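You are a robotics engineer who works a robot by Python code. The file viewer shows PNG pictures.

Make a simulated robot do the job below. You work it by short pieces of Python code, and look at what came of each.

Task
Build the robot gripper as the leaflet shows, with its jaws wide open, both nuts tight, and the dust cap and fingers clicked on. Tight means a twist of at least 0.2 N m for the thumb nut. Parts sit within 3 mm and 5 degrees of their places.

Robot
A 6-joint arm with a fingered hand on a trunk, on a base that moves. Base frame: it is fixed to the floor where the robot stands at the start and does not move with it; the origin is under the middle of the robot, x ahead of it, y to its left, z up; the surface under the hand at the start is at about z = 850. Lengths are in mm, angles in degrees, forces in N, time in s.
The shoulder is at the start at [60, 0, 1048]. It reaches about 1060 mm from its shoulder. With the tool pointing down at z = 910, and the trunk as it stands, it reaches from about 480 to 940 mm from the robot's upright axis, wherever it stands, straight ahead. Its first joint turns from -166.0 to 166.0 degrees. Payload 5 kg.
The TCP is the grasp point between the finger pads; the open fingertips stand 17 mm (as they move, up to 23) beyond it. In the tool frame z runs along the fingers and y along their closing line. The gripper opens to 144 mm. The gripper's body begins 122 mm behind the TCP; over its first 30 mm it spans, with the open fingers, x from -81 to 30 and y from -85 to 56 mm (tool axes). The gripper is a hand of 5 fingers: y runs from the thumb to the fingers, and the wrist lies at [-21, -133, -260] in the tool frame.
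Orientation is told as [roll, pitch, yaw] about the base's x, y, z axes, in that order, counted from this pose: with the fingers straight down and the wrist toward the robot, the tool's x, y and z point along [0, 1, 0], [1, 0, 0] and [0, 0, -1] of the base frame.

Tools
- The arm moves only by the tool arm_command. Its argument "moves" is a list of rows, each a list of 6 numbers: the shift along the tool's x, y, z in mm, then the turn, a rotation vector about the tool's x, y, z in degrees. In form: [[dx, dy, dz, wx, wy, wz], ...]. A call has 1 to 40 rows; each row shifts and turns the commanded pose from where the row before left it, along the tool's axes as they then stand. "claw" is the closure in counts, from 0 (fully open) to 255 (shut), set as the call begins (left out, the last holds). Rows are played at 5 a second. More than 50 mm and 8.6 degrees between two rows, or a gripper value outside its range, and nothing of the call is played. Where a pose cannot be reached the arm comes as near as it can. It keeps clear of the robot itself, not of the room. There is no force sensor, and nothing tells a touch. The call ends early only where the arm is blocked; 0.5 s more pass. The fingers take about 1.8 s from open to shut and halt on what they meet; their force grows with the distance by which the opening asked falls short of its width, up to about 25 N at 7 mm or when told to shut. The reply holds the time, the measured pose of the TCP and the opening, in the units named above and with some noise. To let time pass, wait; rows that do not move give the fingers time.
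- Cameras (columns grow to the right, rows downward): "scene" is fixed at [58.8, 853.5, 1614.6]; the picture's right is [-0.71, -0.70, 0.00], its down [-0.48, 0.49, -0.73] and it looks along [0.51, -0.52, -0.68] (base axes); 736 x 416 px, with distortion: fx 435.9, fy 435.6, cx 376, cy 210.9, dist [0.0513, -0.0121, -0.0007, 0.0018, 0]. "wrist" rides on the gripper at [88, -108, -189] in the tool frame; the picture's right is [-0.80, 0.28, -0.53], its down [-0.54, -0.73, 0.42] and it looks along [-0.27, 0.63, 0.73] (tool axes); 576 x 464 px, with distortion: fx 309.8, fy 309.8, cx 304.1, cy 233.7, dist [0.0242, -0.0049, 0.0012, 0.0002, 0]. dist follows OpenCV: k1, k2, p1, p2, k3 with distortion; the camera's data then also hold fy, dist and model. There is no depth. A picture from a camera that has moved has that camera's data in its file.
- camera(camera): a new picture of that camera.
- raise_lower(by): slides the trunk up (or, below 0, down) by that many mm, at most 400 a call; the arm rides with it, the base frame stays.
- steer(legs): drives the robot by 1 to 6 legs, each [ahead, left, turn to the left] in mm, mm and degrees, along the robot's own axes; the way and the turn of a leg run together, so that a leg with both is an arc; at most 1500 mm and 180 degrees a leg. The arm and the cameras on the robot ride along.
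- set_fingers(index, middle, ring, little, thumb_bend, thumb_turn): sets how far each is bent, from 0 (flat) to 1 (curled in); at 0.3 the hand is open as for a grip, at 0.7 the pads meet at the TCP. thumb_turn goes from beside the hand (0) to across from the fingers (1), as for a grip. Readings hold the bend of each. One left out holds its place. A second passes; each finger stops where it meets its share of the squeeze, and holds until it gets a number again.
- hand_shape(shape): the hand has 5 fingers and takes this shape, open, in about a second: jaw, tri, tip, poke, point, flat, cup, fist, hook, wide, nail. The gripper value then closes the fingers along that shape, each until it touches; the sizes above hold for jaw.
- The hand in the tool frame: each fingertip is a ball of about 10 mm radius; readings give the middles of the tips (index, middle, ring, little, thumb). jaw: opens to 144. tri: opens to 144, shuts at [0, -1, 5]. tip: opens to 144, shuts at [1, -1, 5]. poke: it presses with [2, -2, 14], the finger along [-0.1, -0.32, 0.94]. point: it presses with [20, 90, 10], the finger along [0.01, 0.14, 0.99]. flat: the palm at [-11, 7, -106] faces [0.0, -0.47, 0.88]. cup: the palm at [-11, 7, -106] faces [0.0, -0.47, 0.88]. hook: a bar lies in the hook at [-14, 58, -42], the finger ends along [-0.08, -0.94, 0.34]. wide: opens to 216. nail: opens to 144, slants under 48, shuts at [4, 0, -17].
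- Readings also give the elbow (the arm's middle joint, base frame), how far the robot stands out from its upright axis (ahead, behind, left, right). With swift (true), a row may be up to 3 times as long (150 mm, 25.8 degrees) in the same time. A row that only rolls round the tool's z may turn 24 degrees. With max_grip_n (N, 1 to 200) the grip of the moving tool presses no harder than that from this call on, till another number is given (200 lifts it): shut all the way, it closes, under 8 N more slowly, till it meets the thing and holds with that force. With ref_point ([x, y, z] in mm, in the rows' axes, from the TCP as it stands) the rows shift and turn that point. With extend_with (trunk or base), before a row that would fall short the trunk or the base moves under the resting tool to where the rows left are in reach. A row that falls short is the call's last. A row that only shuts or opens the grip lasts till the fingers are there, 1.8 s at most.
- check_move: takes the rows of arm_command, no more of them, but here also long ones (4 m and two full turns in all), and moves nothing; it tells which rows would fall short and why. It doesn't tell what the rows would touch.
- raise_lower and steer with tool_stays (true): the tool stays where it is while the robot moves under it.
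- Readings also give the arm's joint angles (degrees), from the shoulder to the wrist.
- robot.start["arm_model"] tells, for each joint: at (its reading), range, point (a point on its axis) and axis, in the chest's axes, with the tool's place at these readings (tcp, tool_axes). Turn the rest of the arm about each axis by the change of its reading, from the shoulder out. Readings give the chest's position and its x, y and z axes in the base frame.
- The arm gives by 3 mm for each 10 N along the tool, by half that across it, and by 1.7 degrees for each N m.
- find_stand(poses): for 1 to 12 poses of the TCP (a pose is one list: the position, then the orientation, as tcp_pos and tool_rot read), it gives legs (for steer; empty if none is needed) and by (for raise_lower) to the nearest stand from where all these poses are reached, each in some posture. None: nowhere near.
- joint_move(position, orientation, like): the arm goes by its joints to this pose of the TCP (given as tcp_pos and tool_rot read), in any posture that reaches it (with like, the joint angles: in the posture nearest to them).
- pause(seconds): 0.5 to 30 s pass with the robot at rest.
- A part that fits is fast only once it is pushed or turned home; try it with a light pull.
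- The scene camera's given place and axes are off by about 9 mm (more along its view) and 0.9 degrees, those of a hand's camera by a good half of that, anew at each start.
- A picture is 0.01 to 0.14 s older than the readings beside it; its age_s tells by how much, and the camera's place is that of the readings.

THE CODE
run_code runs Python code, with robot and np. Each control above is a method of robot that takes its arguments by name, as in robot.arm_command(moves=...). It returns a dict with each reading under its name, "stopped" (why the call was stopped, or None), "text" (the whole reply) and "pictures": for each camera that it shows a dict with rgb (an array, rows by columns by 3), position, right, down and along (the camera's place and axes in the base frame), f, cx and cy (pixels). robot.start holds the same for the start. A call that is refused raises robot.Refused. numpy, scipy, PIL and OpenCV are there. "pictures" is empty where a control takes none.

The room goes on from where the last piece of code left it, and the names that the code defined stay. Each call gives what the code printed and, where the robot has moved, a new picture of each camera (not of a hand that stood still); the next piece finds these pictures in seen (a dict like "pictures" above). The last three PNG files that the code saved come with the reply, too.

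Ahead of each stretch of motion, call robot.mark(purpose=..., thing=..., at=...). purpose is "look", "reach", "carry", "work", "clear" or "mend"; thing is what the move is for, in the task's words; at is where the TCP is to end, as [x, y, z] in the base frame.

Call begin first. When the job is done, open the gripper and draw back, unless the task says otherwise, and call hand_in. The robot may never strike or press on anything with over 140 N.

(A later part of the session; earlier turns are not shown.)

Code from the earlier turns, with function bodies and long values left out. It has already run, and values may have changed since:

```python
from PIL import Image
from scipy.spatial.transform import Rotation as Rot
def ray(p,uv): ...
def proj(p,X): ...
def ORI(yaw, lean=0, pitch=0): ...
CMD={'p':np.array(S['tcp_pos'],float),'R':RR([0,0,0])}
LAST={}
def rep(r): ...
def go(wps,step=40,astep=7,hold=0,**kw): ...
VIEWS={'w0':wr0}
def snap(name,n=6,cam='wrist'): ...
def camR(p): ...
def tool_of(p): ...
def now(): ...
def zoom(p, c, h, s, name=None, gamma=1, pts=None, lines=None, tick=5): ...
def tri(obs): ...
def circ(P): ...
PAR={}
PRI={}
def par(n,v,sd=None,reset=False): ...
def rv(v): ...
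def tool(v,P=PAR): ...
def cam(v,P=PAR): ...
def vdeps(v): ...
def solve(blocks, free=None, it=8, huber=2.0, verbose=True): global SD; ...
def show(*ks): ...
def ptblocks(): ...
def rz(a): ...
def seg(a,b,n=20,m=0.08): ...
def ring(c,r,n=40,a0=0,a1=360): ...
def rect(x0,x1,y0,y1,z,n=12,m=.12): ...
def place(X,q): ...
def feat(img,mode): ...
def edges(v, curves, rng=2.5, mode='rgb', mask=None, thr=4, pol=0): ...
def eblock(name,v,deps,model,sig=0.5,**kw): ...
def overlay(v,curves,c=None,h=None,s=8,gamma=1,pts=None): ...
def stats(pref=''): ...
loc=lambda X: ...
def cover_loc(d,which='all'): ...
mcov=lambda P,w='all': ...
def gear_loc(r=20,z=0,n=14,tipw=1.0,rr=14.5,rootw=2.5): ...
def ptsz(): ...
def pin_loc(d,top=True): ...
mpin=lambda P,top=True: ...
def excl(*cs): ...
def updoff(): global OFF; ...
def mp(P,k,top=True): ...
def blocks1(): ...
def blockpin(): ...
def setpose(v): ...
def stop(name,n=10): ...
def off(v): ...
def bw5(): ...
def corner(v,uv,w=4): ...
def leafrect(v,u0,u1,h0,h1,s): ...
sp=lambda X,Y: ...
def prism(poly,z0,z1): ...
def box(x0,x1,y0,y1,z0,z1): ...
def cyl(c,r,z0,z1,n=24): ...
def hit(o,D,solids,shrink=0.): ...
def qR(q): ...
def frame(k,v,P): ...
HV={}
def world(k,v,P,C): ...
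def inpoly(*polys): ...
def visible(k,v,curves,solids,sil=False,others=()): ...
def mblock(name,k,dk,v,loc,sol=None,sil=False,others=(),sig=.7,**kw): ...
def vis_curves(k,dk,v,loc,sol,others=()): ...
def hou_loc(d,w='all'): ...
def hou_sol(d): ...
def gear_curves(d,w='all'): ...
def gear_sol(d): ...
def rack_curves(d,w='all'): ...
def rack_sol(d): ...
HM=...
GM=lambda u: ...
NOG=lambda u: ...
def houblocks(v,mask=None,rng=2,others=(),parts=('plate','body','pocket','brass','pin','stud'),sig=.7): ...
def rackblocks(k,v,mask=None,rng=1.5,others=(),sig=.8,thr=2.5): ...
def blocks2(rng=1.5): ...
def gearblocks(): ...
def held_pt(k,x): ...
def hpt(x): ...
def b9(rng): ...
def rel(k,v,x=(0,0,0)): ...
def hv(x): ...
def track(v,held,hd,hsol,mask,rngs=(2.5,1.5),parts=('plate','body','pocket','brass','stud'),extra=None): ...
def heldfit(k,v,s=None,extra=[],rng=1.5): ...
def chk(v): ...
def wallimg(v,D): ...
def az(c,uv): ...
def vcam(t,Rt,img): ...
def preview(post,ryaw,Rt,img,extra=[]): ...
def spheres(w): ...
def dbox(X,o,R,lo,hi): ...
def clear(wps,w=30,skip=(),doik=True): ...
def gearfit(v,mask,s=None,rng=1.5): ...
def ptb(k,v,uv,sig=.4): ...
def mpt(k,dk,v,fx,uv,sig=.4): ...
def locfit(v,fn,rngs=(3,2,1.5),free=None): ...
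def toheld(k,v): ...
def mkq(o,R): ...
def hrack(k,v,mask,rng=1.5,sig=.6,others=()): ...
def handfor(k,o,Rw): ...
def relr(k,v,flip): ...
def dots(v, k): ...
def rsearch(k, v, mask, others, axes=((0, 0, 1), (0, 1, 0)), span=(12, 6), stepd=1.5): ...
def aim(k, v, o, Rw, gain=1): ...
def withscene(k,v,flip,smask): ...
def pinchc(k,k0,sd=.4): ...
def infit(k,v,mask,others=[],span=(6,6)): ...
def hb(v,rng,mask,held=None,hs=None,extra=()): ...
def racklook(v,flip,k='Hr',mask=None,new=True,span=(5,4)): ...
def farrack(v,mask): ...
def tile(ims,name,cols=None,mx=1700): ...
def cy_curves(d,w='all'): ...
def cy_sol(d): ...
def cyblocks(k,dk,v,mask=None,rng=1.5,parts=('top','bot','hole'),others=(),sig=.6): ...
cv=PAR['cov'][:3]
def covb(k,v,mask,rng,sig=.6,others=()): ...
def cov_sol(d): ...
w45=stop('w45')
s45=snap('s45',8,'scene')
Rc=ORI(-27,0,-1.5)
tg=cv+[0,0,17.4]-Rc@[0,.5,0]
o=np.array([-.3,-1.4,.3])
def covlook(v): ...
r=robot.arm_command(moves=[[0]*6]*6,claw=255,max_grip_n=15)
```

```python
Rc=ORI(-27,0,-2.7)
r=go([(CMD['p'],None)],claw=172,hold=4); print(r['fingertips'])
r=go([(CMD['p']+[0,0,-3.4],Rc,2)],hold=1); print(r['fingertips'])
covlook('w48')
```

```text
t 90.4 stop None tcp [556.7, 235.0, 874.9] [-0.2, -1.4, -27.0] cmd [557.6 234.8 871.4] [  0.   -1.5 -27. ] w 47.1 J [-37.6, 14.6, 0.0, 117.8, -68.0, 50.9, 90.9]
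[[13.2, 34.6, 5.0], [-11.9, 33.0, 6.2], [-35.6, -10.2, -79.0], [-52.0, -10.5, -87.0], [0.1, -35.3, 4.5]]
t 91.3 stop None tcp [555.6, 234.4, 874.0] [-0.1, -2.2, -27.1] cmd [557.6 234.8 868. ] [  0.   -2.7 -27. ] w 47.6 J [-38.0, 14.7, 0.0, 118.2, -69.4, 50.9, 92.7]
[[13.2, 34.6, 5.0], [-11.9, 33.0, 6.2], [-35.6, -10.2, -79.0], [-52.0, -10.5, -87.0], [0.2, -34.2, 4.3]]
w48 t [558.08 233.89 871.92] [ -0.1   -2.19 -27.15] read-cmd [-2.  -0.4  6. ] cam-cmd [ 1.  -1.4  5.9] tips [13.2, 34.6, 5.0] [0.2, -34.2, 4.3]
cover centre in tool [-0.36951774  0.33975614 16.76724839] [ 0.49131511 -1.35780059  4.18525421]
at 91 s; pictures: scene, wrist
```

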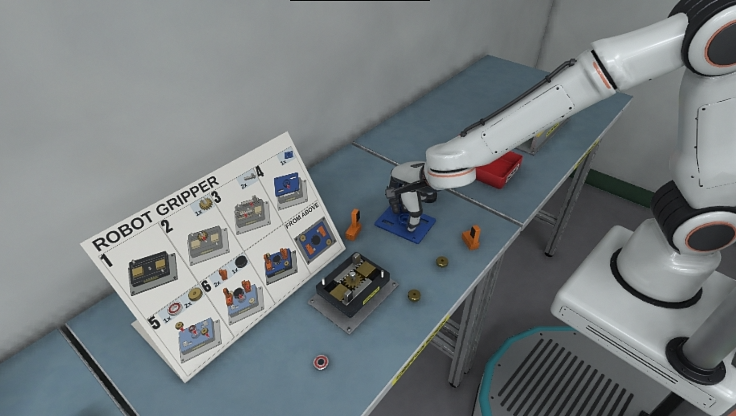

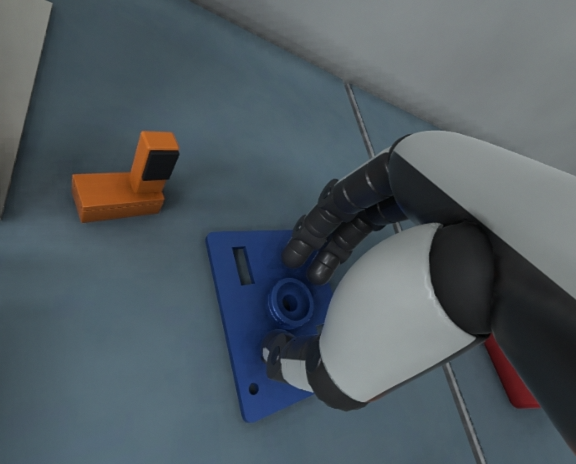

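```python
r=go([(CMD['p']+[0,0,1.2],None)],claw=255,max_grip_n=15,hold=9); print(r['fingertips'],r['bend'])
covlook('w49')
tile([overlay('w49',mcov(PAR),c=(285,305),h=(55,55),s=7,gamma=.7)],'a.png')
```

```text
t 93.8 stop None tcp [556.4, 234.0, 874.8] [-0.1, -2.4, -27.2] cmd [557.6 234.8 869.2] [  0.   -2.7 -27. ] w 25.9 J [-38.1, 14.7, 0.0, 118.1, -69.8, 51.2, 92.8]
[[12.6, 21.4, 5.8], [-12.0, 22.0, 4.4], [-35.5, -8.7, -86.3], [-50.8, -10.5, -94.7], [0.5, -23.9, 3.4]] [0.63, 0.64, 0.99, 1.0, 0.62, 1.0]
w49 t [558.2  233.7  873.17] [ -0.06  -2.49 -27.13] read-cmd [-1.2 -0.8  5.6] cam-cmd [ 0.6 -1.6  6.4] tips [12.6, 21.4, 5.8] [0.5, -23.9, 3.4]
cover centre in tool [-0.79729135 -0.70421852 18.83805032] [ 1.44763692 -1.38880394  5.09470087]
at 94 s; pictures: scene, wrist, a.png
```

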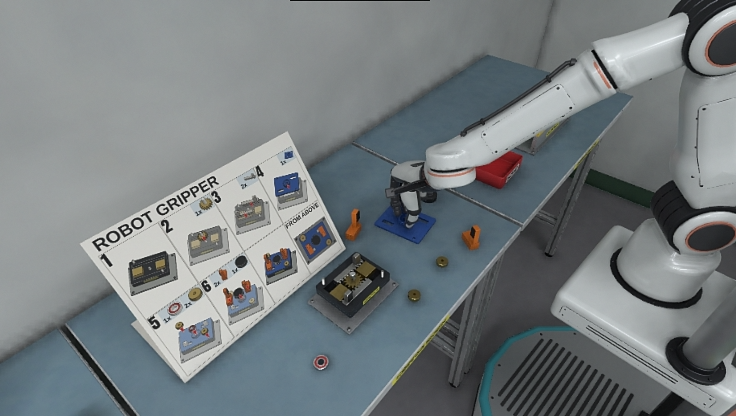

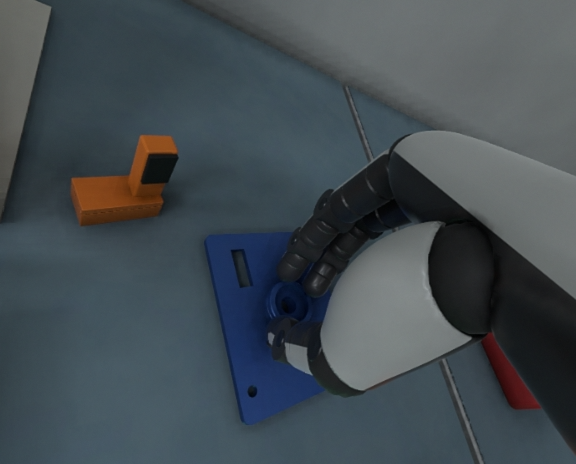

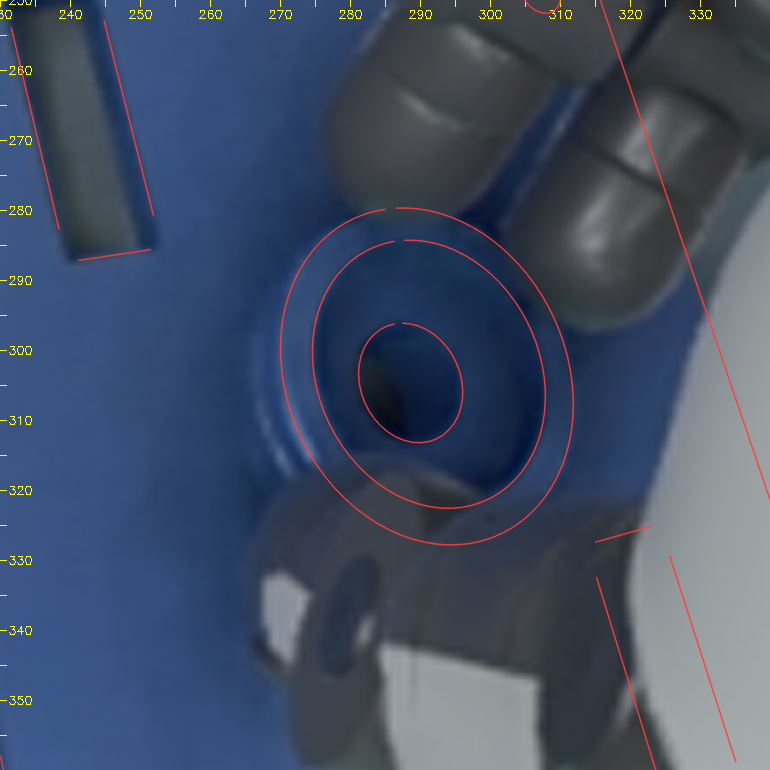

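```python
robot.mark(purpose='carry',thing='cover',at=[492,473,922])
r=go([(CMD['p']+[0,0,9],None,3),(CMD['p']+[0,0,21],None,6)],hold=2); print(r['fingertips'])
w50=stop('w50'); s50=snap('s50',8,'scene'); HV['s50']='w50'
par('Hc',mkq(*toheld('cov','w49')),[2,2,2,5,5,5],reset=True); print(PAR['Hc'])
mHc=lambda v:world('Hc',v,PAR,cover_loc(PAR['covd']))
tile([overlay('w50',mHc('w50'),c=(270,325),h=(75,110),s=4,gamma=.7),overlay('s50',mHc('s50'),c=(405,205),h=(36,44),s=10,gamma=.7)],'a.png')
```

```text
t 95.7 stop None tcp [557.1, 233.1, 892.2] [-0.1, -2.5, -27.1] cmd [557.6 234.8 890.2] [  0.   -2.7 -27. ] w 4.8 J [-38.0, 12.9, 0.0, 117.6, -68.2, 52.7, 89.5]
[[13.0, 10.3, 5.9], [-12.3, 9.9, 6.0], [-35.0, -10.8, -78.3], [-52.2, -12.3, -87.6], [0.0, -14.8, 4.3]]
w50 t [558.53 233.32 891.2 ] [ -0.26  -2.43 -27.15] read-cmd [-0.5 -1.7  2. ] cam-cmd [ 0.9 -1.9  1.1] tips [13.0, 10.3, 5.9] [0.0, -14.8, 4.3]
[ -0.70421852  -0.79729135 -18.83805032  38.89902516   0.01686494   2.51231074]
at 96 s; pictures: scene, wrist, a.png
```

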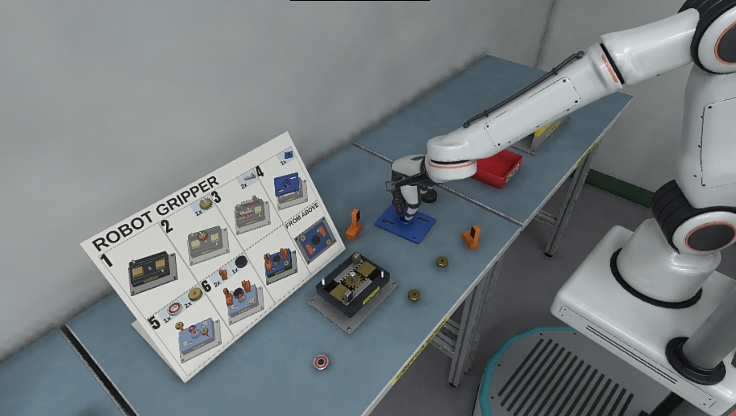

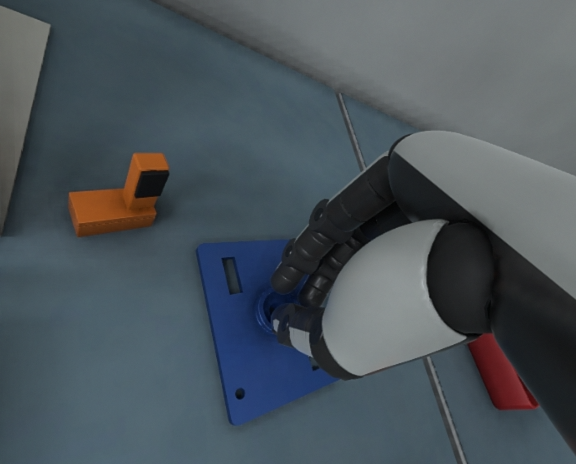

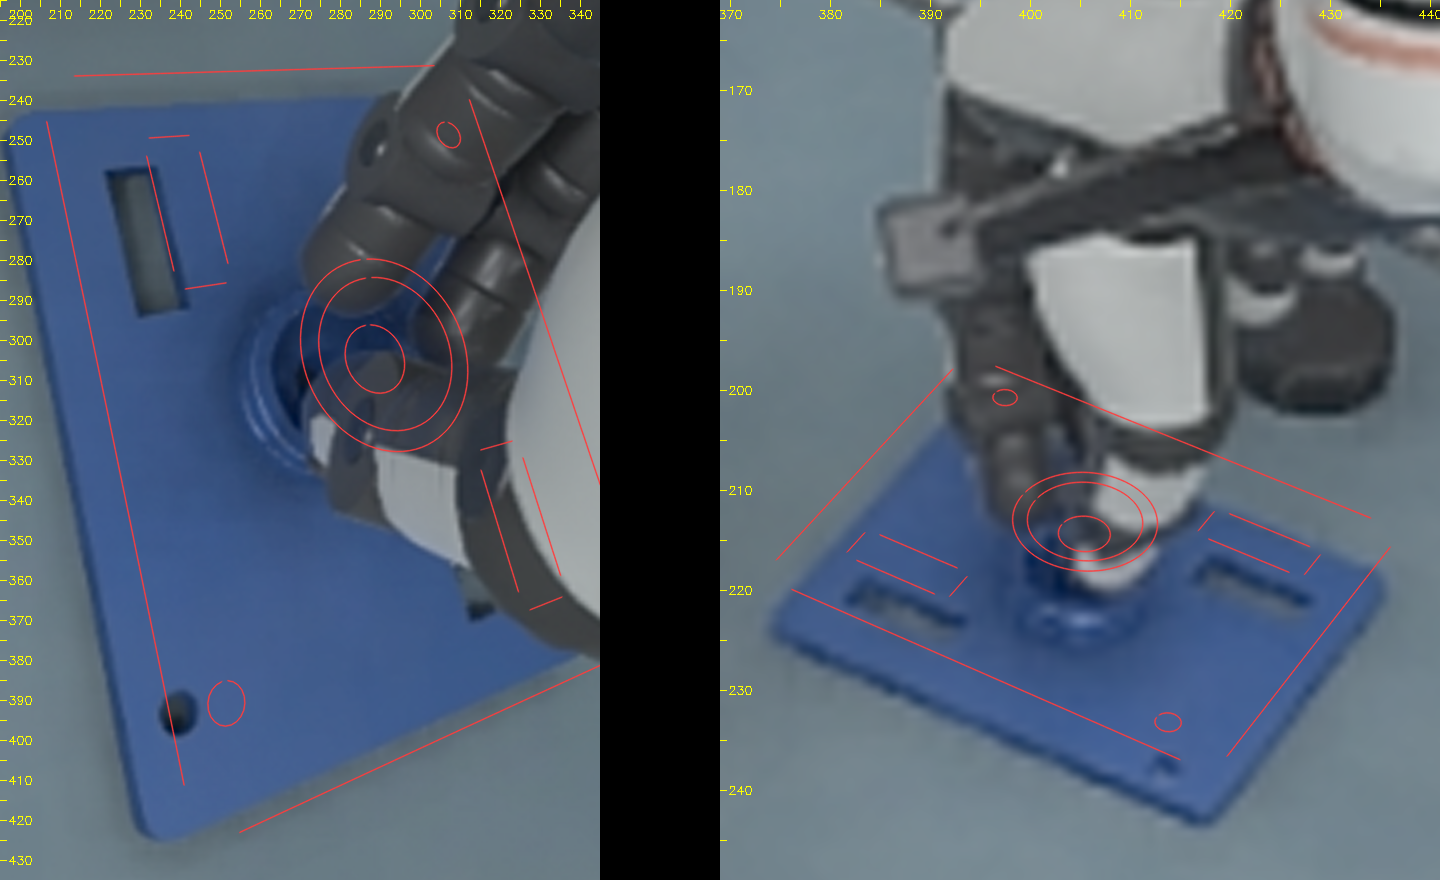

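```python
robot.mark(purpose='mend',thing='cover',at=[558,233,860])
Rc=ORI(-27)
r=go([(CMD['p']+[0,0,8],Rc)])
r=robot.hand_shape(shape='nail'); print(r['fingertips'],r['gripper_width'])
r=go([(CMD['p']+[0,0,-8],Rc)],claw=174,hold=7); print(r['fingertips'],r['bend'])
w51=stop('w51'); s51=snap('s51',8,'scene')
tile([overlay('w51',mcov(PAR),c=(290,300),h=(85,85),s=5,gamma=.7),zoom(s51,(405,200),(36,36),12,gamma=.7)],'a.png')
```

```text
t 96.4 stop None tcp [555.8, 235.6, 900.5] [0.0, 0.3, -27.1] cmd [557.6 234.8 898.2] [  0.   0. -27.] w 0.0 J [-36.8, 12.2, 0.0, 116.1, -63.2, 52.7, 83.9]
[[0.0, 80.3, 3.0], [-13.2, -6.3, -64.7], [-35.2, -10.7, -80.2], [-52.6, -11.4, -89.8], [0.3, -75.1, 4.5]] 132.4
t 99.6 stop None tcp [556.8, 234.9, 892.5] [-0.2, -0.1, -27.1] cmd [557.6 234.8 890.2] [  0.   0. -27.] w 44.7 J [-36.8, 13.0, 0.0, 116.4, -63.9, 52.1, 85.3]
[[2.9, 26.8, -17.9], [-12.1, -6.1, -70.5], [-35.0, -10.2, -80.7], [-52.4, -11.2, -91.0], [2.0, -29.7, -15.8]] [0.71, 0.95, 0.96, 0.98, 0.48, 1.0]
w51 t [558.35 234.27 891.94] [ -0.14   0.03 -27.11] read-cmd [-0.8  0.1  2.3] cam-cmd [ 0.6 -0.8  3. ] tips [2.9, 26.8, -17.9] [2.0, -29.7, -15.8]
at 100 s; pictures: scene, wrist, a.png
```

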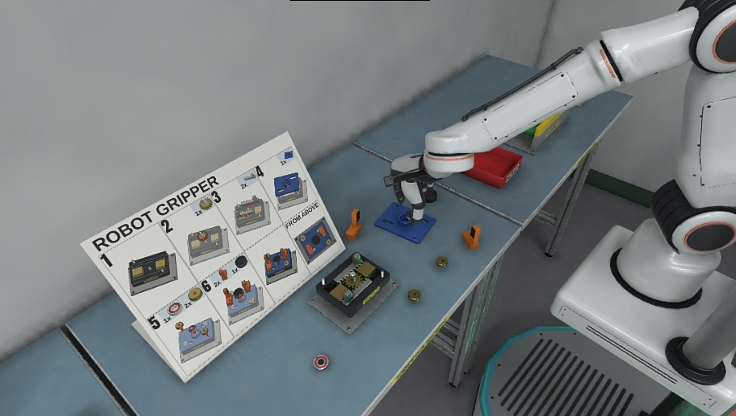

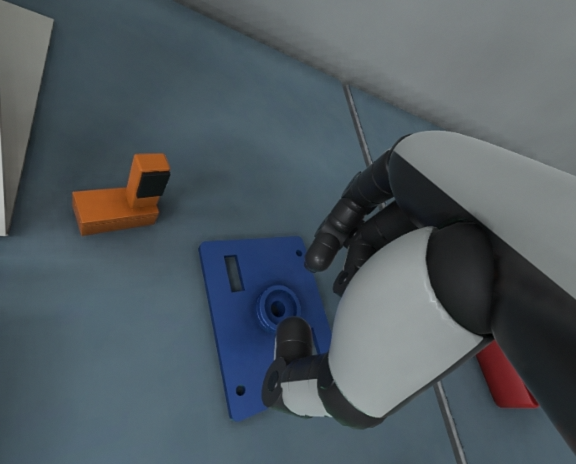

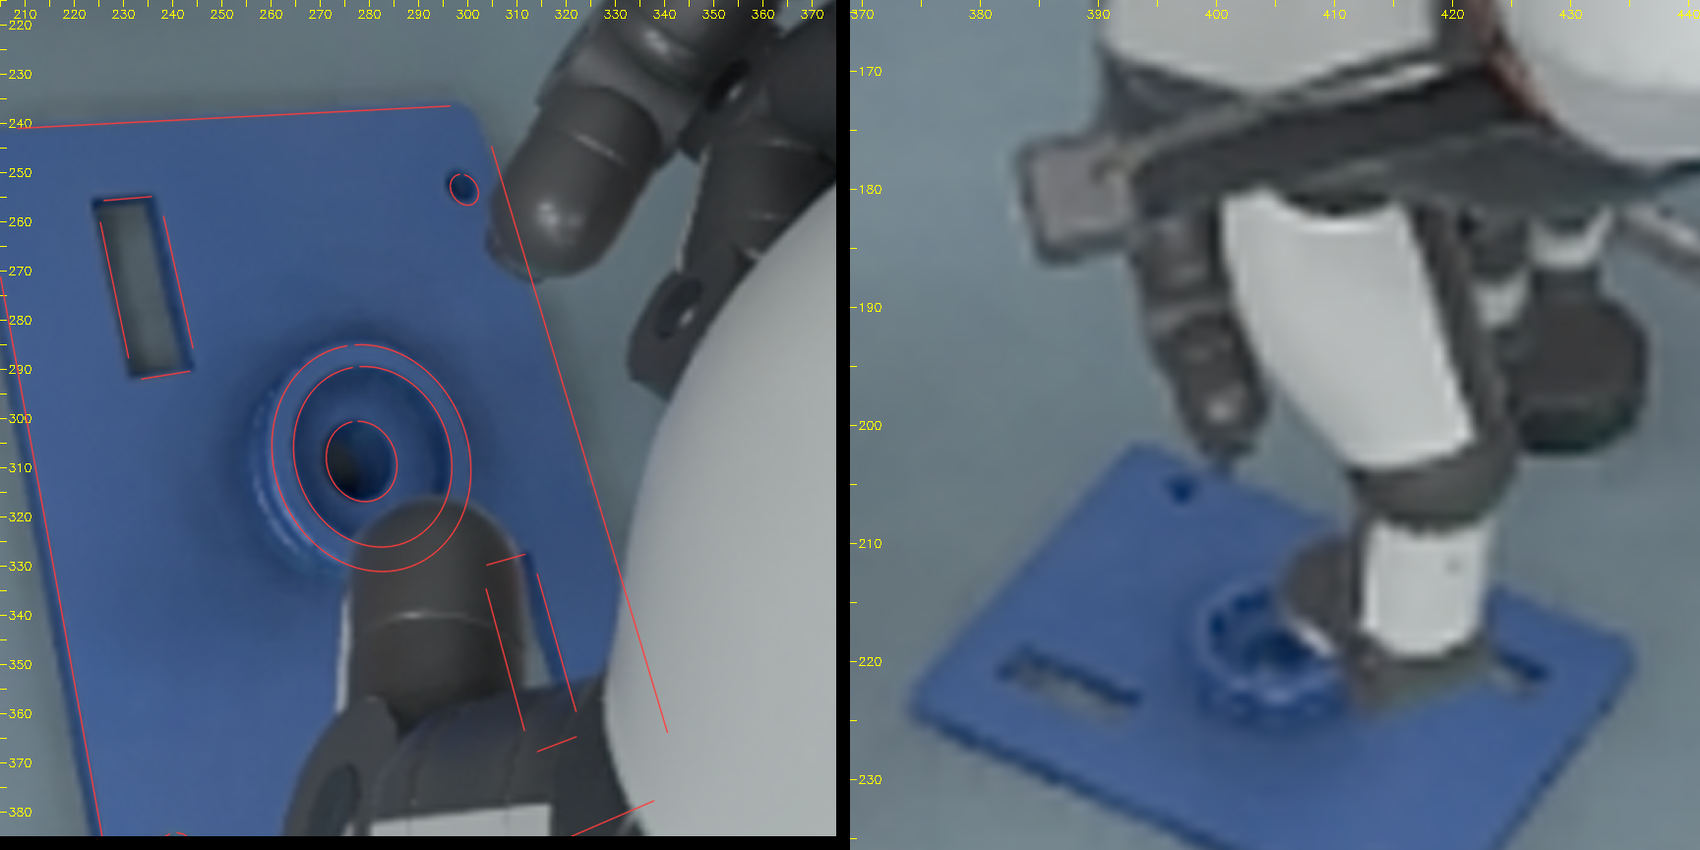

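```python
HM['w51']=inpoly([(300,262),(312,228),(345,172),(390,145),(576,100),(576,464),(480,345),(360,432),(262,410),(258,380),(272,352),(274,322),(290,311),(308,320),(314,350),(326,348),(332,296),(328,280),(306,276)])
def covlook(v,mask,new=True):
    if new: stop(v)
    HM[v]=mask
    N=locfit(v,lambda rng:[eblock('cov',v,['cov','covd'],lambda P:mcov(P,'plate')[4:],mode='blue',rng=rng,sig=.6,mask=HM[v]),eblock('cov2',v,['cov','covd'],lambda P:mcov(P,'plate')[:2],mode='blue',rng=rng,sig=.6,mask=HM[v])]+covb('cov',v,HM[v],rng)[1:],free=['d_'+v])
    t,R=tool(v); print('cover centre in tool',(R.T@(PAR['cov'][:3]-t)).round(2),off(v).round(2))
covlook('w51',HM['w51'],False)
def onx(v,uv,x):
    c=cam(v); t,R=tool(v); d=R.T@ray(c,uv)[0]; o=R.T@(c['position']-t); return (o+d*(x-o[0])/d[0]).round(1)
print('nail',onx('w51',(308.3,268.3),2.9),'ball',onx('w51',(317.7,257.7),2.9),'thumb ball',onx('w51',(293,332),2.0))
t,R=tool('w51'); tp=np.array(LAST['r']['fingertips'])[[0,4]]
print(proj(cam('w51'),t+tp@R.T))
tile([zoom(w51,(305,300),(45,70),8,gamma=.5,pts=proj(cam('w51'),t+tp@R.T)),zoom(s51,(408,205),(18,22),24,gamma=.5,pts=proj(cam('s51'),t+tp@R.T))],'a.png')
```

```text
cover centre in tool [-0.34  0.78 35.95] [ 0.69 -1.43  1.19]
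nail [ 2.9 22.1 -8.6] ball [  2.9  27.6 -18.3] thumb ball [  2.  -29.2 -16. ]
[[317.13321031 258.72751029]
 [292.54441379 332.8931827 ]]
at 100 s; pictures: a.png
```

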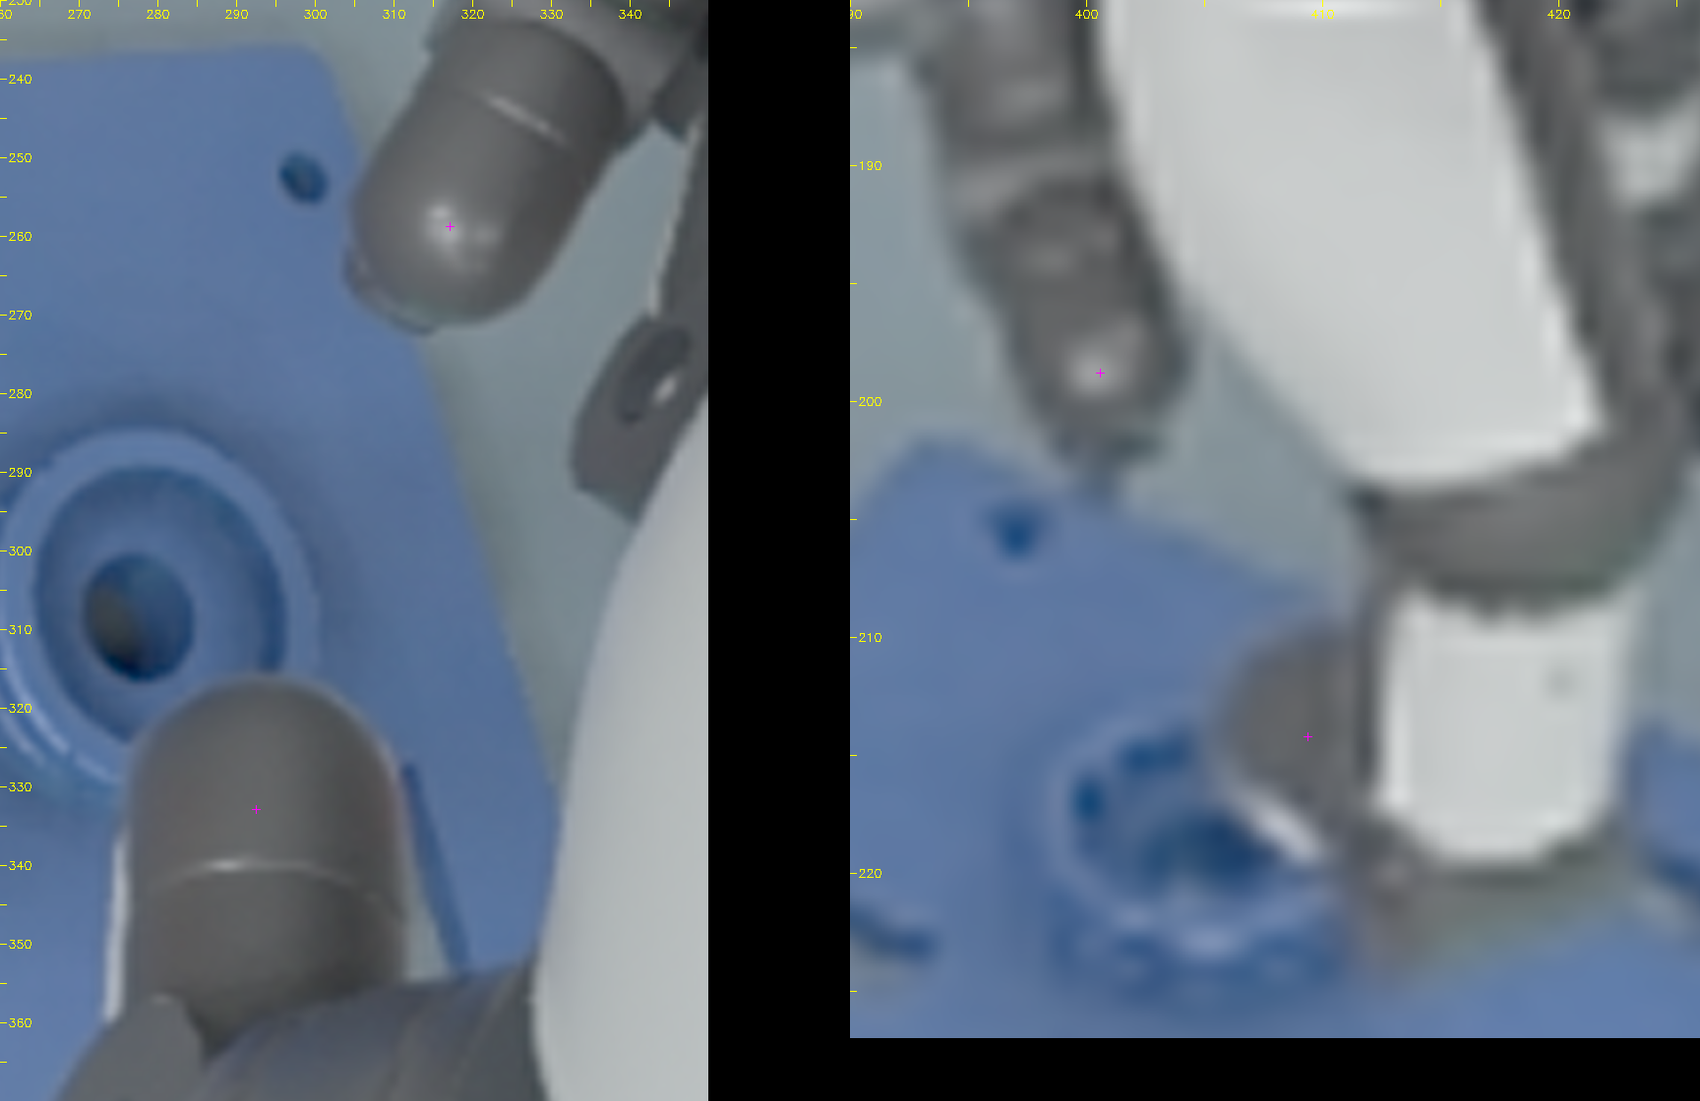

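```python
Rc=ORI(-27,0,3.0); o=off('w51')
tg=cv-Rc@[2.6,-.9,-6.3]
r=go([(tg-o+[0,0,16],Rc,12)],claw=167,hold=3); print(r['fingertips'])
covlook('w52',HM['w51'])
```

```text
t 100.9 stop None tcp [556.0, 231.4, 866.7] [0.0, 3.0, -27.1] cmd [557.4 231.5 863.9] [  0.   3. -27.] w 49.2 J [-35.1, 15.2, 0.0, 116.5, -60.9, 48.5, 84.7]
[[2.2, 35.0, -15.3], [-13.3, -5.2, -67.3], [-35.6, -9.8, -79.1], [-52.3, -11.0, -87.9], [0.0, -36.1, -16.2]]
w52 t [557.77 230.83 866.07] [ -0.11   2.9  -27.19] read-cmd [-1.4 -0.1  2.8] cam-cmd [ 0.  -1.   3.8] tips [2.2, 35.0, -15.3] [0.0, -36.1, -16.2]
cover centre in tool [ 2.5   0.23 10.51] [ 0.49 -1.2   2.04]
at 101 s; pictures: scene, wrist
```

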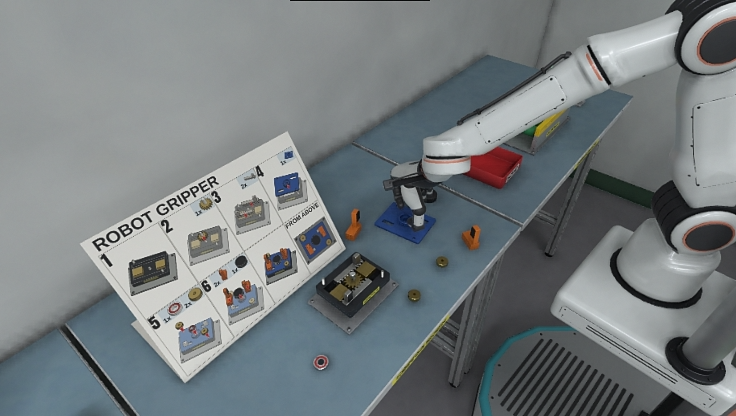

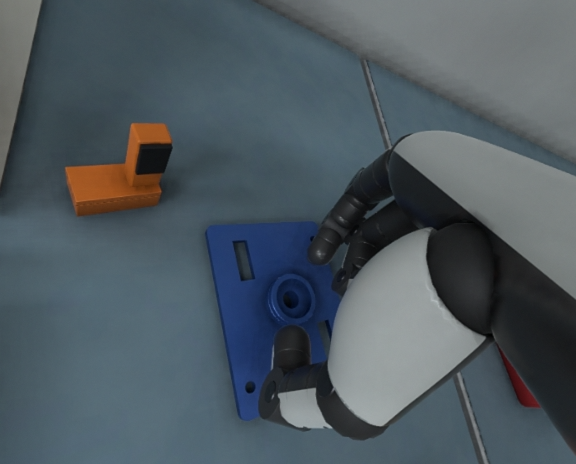

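```python
r=go([(CMD['p']+Rc@[0,.8,0]+[0,0,-12],None,6),(CMD['p']+Rc@[0,.8,0]+[0,0,-16.8],None,2.5)],hold=1); print(r['fingertips'])
covlook('w53',HM['w51'])
r=go([(CMD['p']+[0,0,-.5],None)],claw=255,max_grip_n=10,hold=9); print(r['fingertips'],r['bend'])
covlook('w54',HM['w51'])
tile([overlay('w54',mcov(PAR),c=(305,300),h=(55,65),s=7,gamma=.6)],'a.png')
```

```text
t 102.2 stop None tcp [557.9, 231.1, 851.0] [0.1, 2.8, -27.0] cmd [558.1 231.2 847. ] [  0.   3. -27.] w 49.0 J [-34.9, 16.9, 0.0, 116.9, -62.6, 46.7, 87.9]
[[2.2, 35.0, -15.3], [-13.3, -5.2, -67.3], [-35.6, -9.8, -79.1], [-52.3, -11.0, -87.9], [0.0, -36.1, -16.2]]
w53 t [559.19 230.14 849.81] [  0.09   2.63 -27.07] read-cmd [-0.2 -0.1  4. ] cam-cmd [ 1.  -2.1  4.4] tips [2.2, 35.0, -15.3] [0.0, -36.1, -16.2]
cover centre in tool [ 2.42 -2.78 -5.01] [ 1.82 -1.8   3.23]
t 105.0 stop None tcp [557.3, 231.3, 849.7] [0.2, 2.9, -27.2] cmd [558.1 231.2 846.5] [  0.   3. -27.] w 28.4 J [-34.9, 17.1, 0.0, 116.9, -62.3, 46.6, 87.7]
[[3.8, 23.5, -15.8], [-12.2, -3.5, -83.2], [-36.1, -6.4, -93.1], [-51.1, -6.9, -99.6], [3.1, -27.8, -17.5]] [0.72, 1.0, 1.0, 1.0, 0.48, 1.0]
w54 t [559.13 230.35 848.57] [  0.04   2.98 -27.14] read-cmd [-0.8  0.1  3.2] cam-cmd [ 1.4 -1.7  3. ] tips [3.8, 23.5, -15.8] [3.1, -27.8, -17.5]
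cover centre in tool [ 2.6  -2.45 -6.73] [ 1.33 -1.76  2.02]
at 105 s; pictures: scene, wrist, a.png
```

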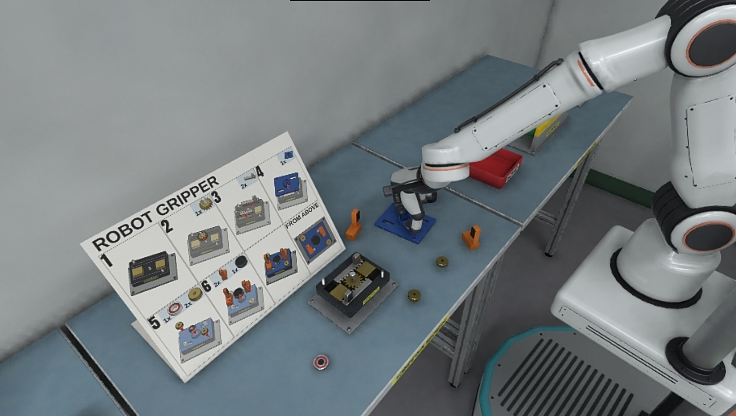

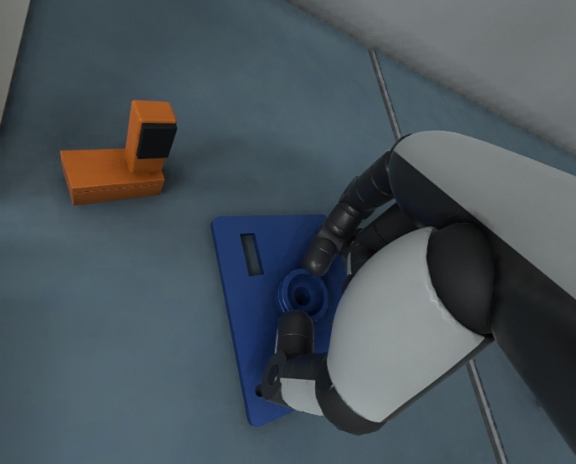

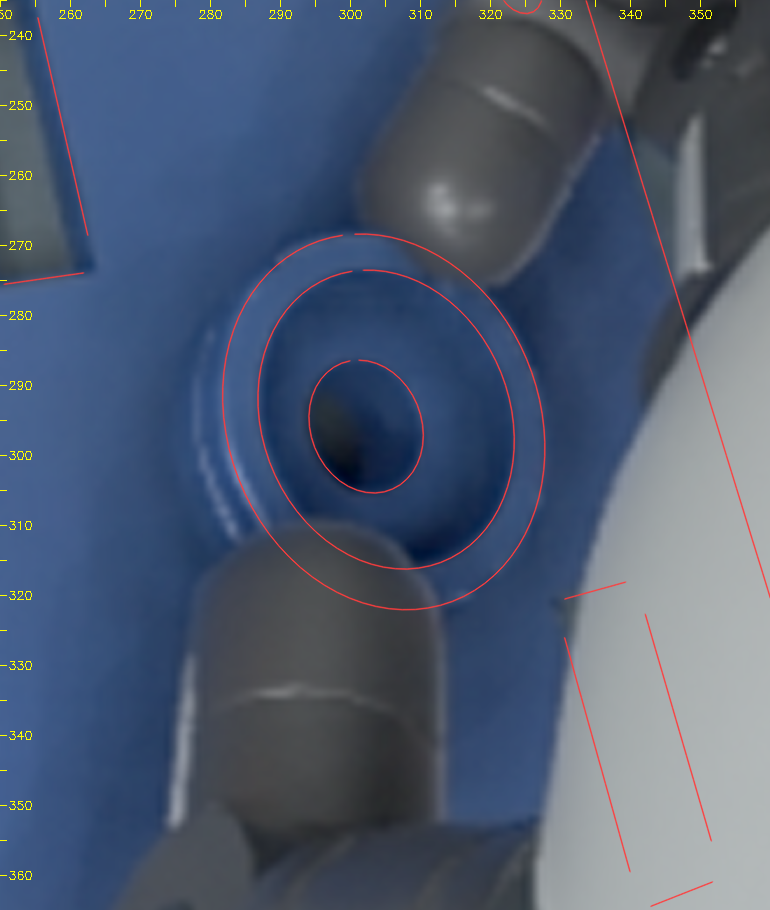

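```python
robot.mark(purpose='carry',thing='cover',at=[492,473,897])
par('Hc',mkq(*toheld('cov','w54')),[2,2,2,5,5,5],reset=True); print(PAR['Hc'])
r=go([(CMD['p']+[0,0,8],None,2.7),(CMD['p']+[0,0,18],None,5)],hold=2); print(r['fingertips'])
w55=stop('w55'); s55=snap('s55',8,'scene'); HV['s55']='w55'
tile([overlay('w55',mHc('w55'),c=(280,320),h=(75,115),s=4,gamma=.7),overlay('s55',mHc('s55'),c=(405,205),h=(36,44),s=10,gamma=.7)],'a.png')
```

```text
[-2.44589788  2.60344765  6.72570619 38.86822029 -0.07436123 -2.95977736]
t 106.5 stop None tcp [558.0, 230.2, 867.4] [0.1, 2.9, -27.1] cmd [558.1 231.2 864.5] [  0.   3. -27.] w 26.3 J [-34.9, 15.4, 0.0, 116.3, -60.9, 48.4, 84.6]
[[2.0, 22.2, -15.9], [-12.2, -3.5, -83.2], [-36.1, -6.4, -93.1], [-51.1, -6.9, -99.6], [2.0, -26.9, -18.2]]
w55 t [559.34 230.57 866.18] [  0.     2.82 -27.1 ] read-cmd [-0.1 -1.   2.9] cam-cmd [1.3 0.1 2.1] tips [2.0, 22.2, -15.9] [2.0, -26.9, -18.2]
at 107 s; pictures: scene, wrist, a.png
```

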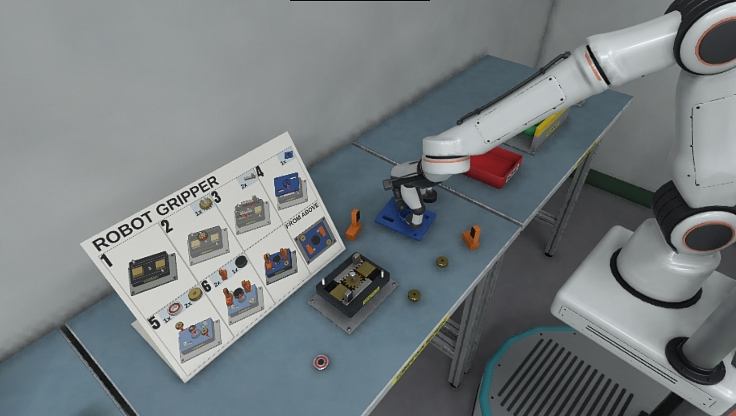

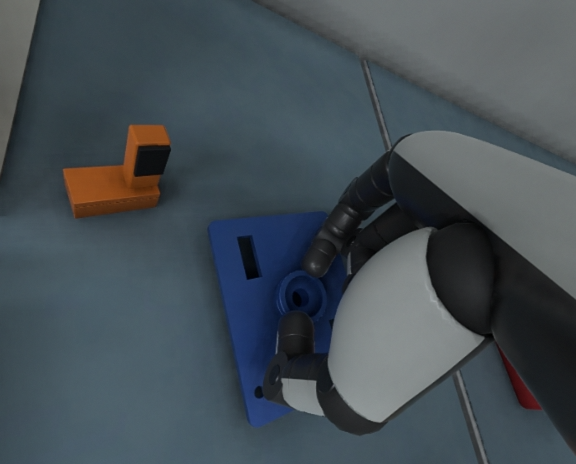

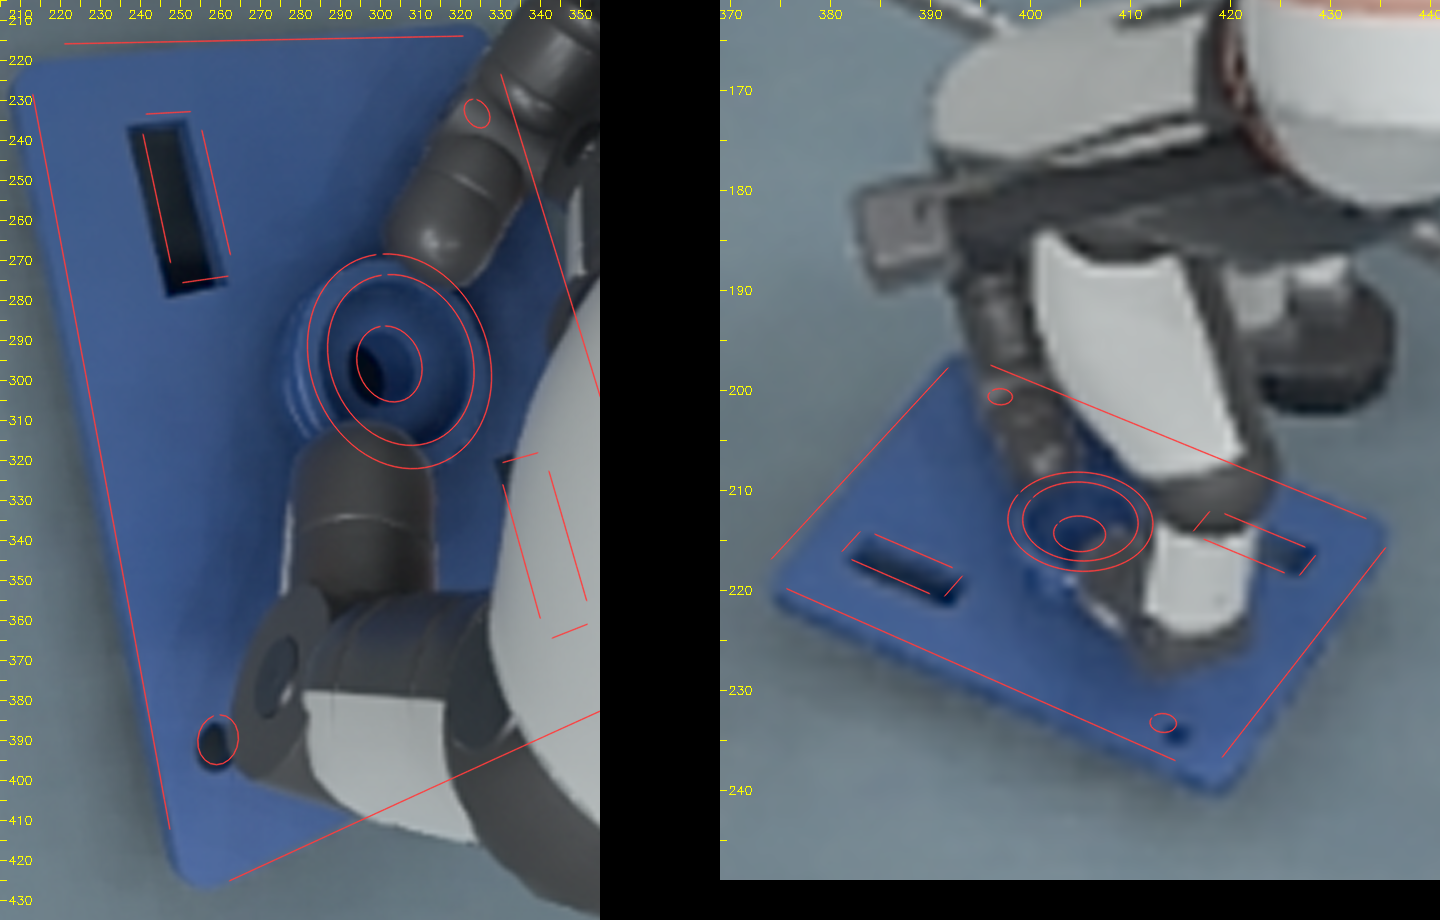

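```python
print(VIEWS['w55'].keys())
Image.fromarray(VIEWS['w55']['rgb']).resize((1152,928),Image.LANCZOS).save('a.png')
Image.fromarray(VIEWS['s55']['rgb']).resize((1472,832),Image.LANCZOS).save('b.png')
```

```text
dict_keys(['position', 'right', 'down', 'along', 'f', 'cx', 'cy', 'fy', 'dist', 'model', 'age_s', 'rgb', 'read', 'cmd', 'tcam', 't', 'Rt'])
at 107 s; pictures: a.png, b.png
```

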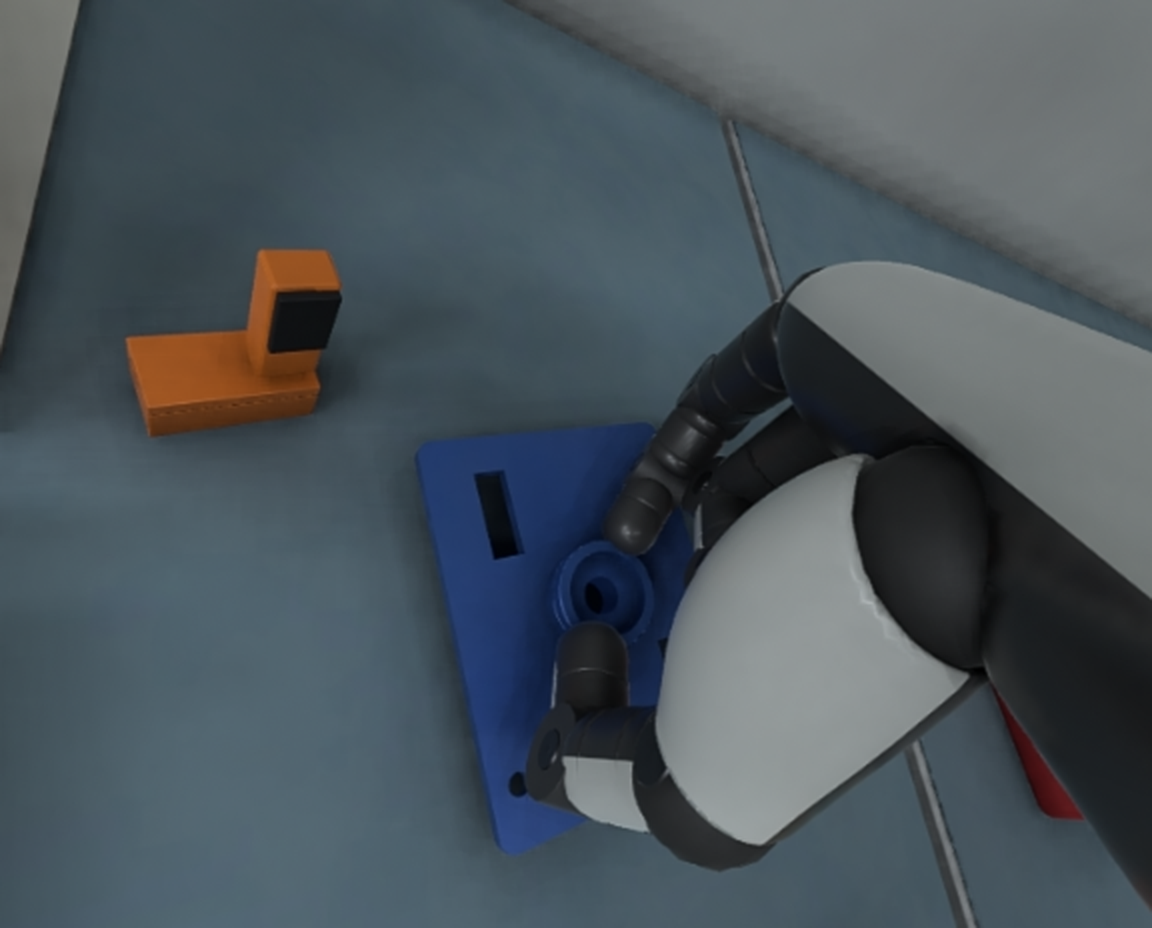

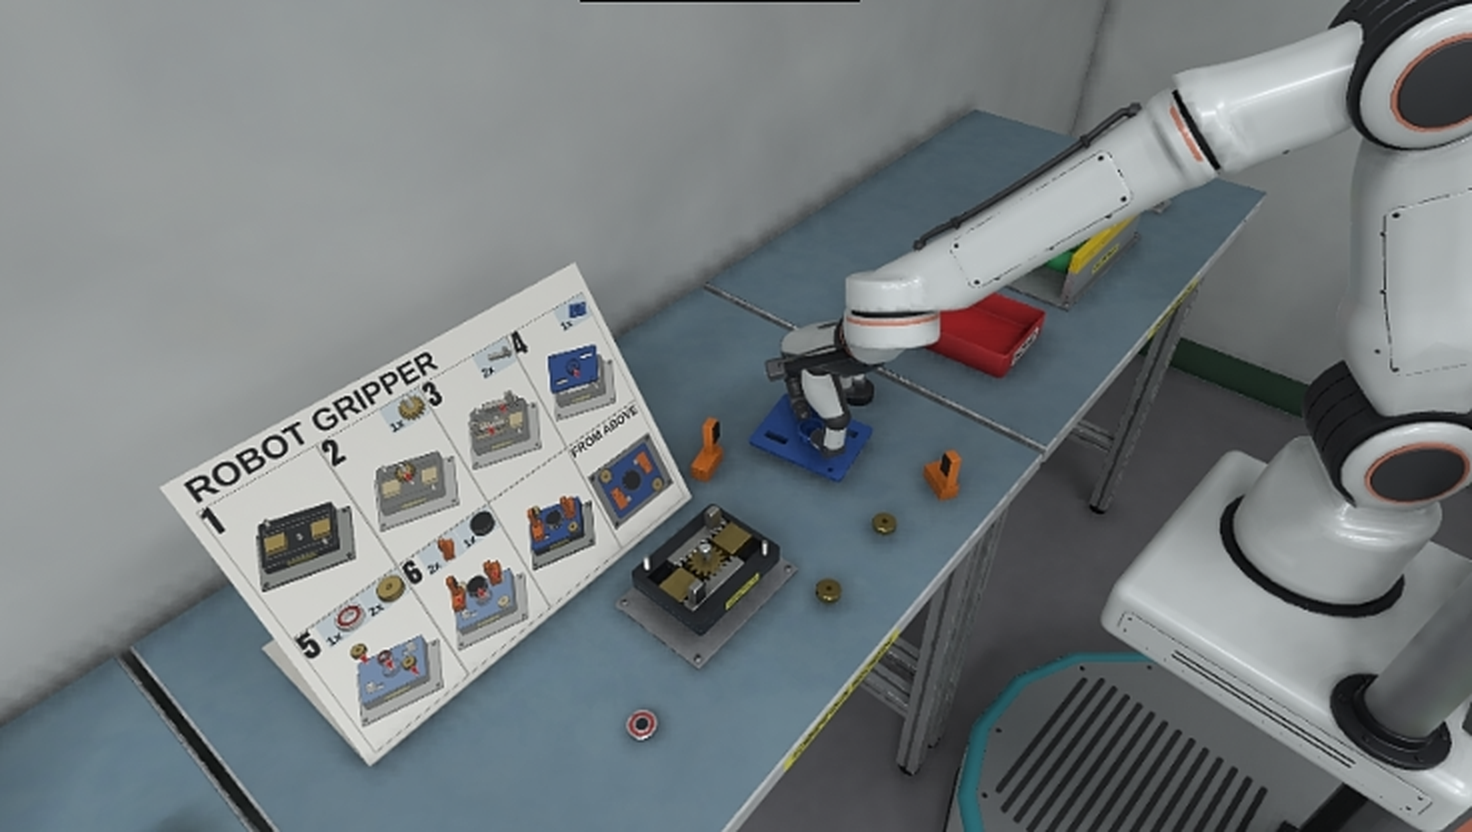

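```python
print(PRI.get('Hc'))
H0=PAR['Hc'].copy()
PRI['Hc']=(H0.copy(),np.array([4,4,4,6,6,6.]))
for rng in (7,5,3,2):
    B=covb('Hc','w55',HM['w51'],rng)
    solve(B,free=['Hc'],it=6); print(PAR['Hc'].round(2))
print(SD)
o,Rw=frame('Hc','w55',PAR); print(o.round(1),Rot.from_matrix(Rw).as_euler('xyz',degrees=True).round(2))
a=overlay('w55',mHc('w55'),s=5,gamma=.6); b=overlay('s55',mHc('s55'),s=10,gamma=.6)
tile([a,b],'a.png',2)
```

```text
(array([-2.44589788,  2.60344765,  6.72570619, 38.86822029, -0.07436123, -2.95977736]), array([2., 2., 2., 5., 5., 5.]))
cost 204.1
[-2.34  2.56  4.89 41.31 -0.83 -6.51]
cost 148.5
[-2.27  2.39  4.66 41.26 -1.05 -6.72]
cost 148.3
[-2.26  2.39  4.63 41.26 -1.02 -6.7 ]
cost 73.7
[-2.26  2.36  4.72 41.21 -1.15 -6.79]
{'Hc': array([0.08375529, 0.06558076, 0.1939993 , 0.09771211, 0.31904266, 0.19481383])}
[558.6 233.6 871. ] [-3.48 -2.23 14.2 ]
at 107 s; pictures: a.png
```

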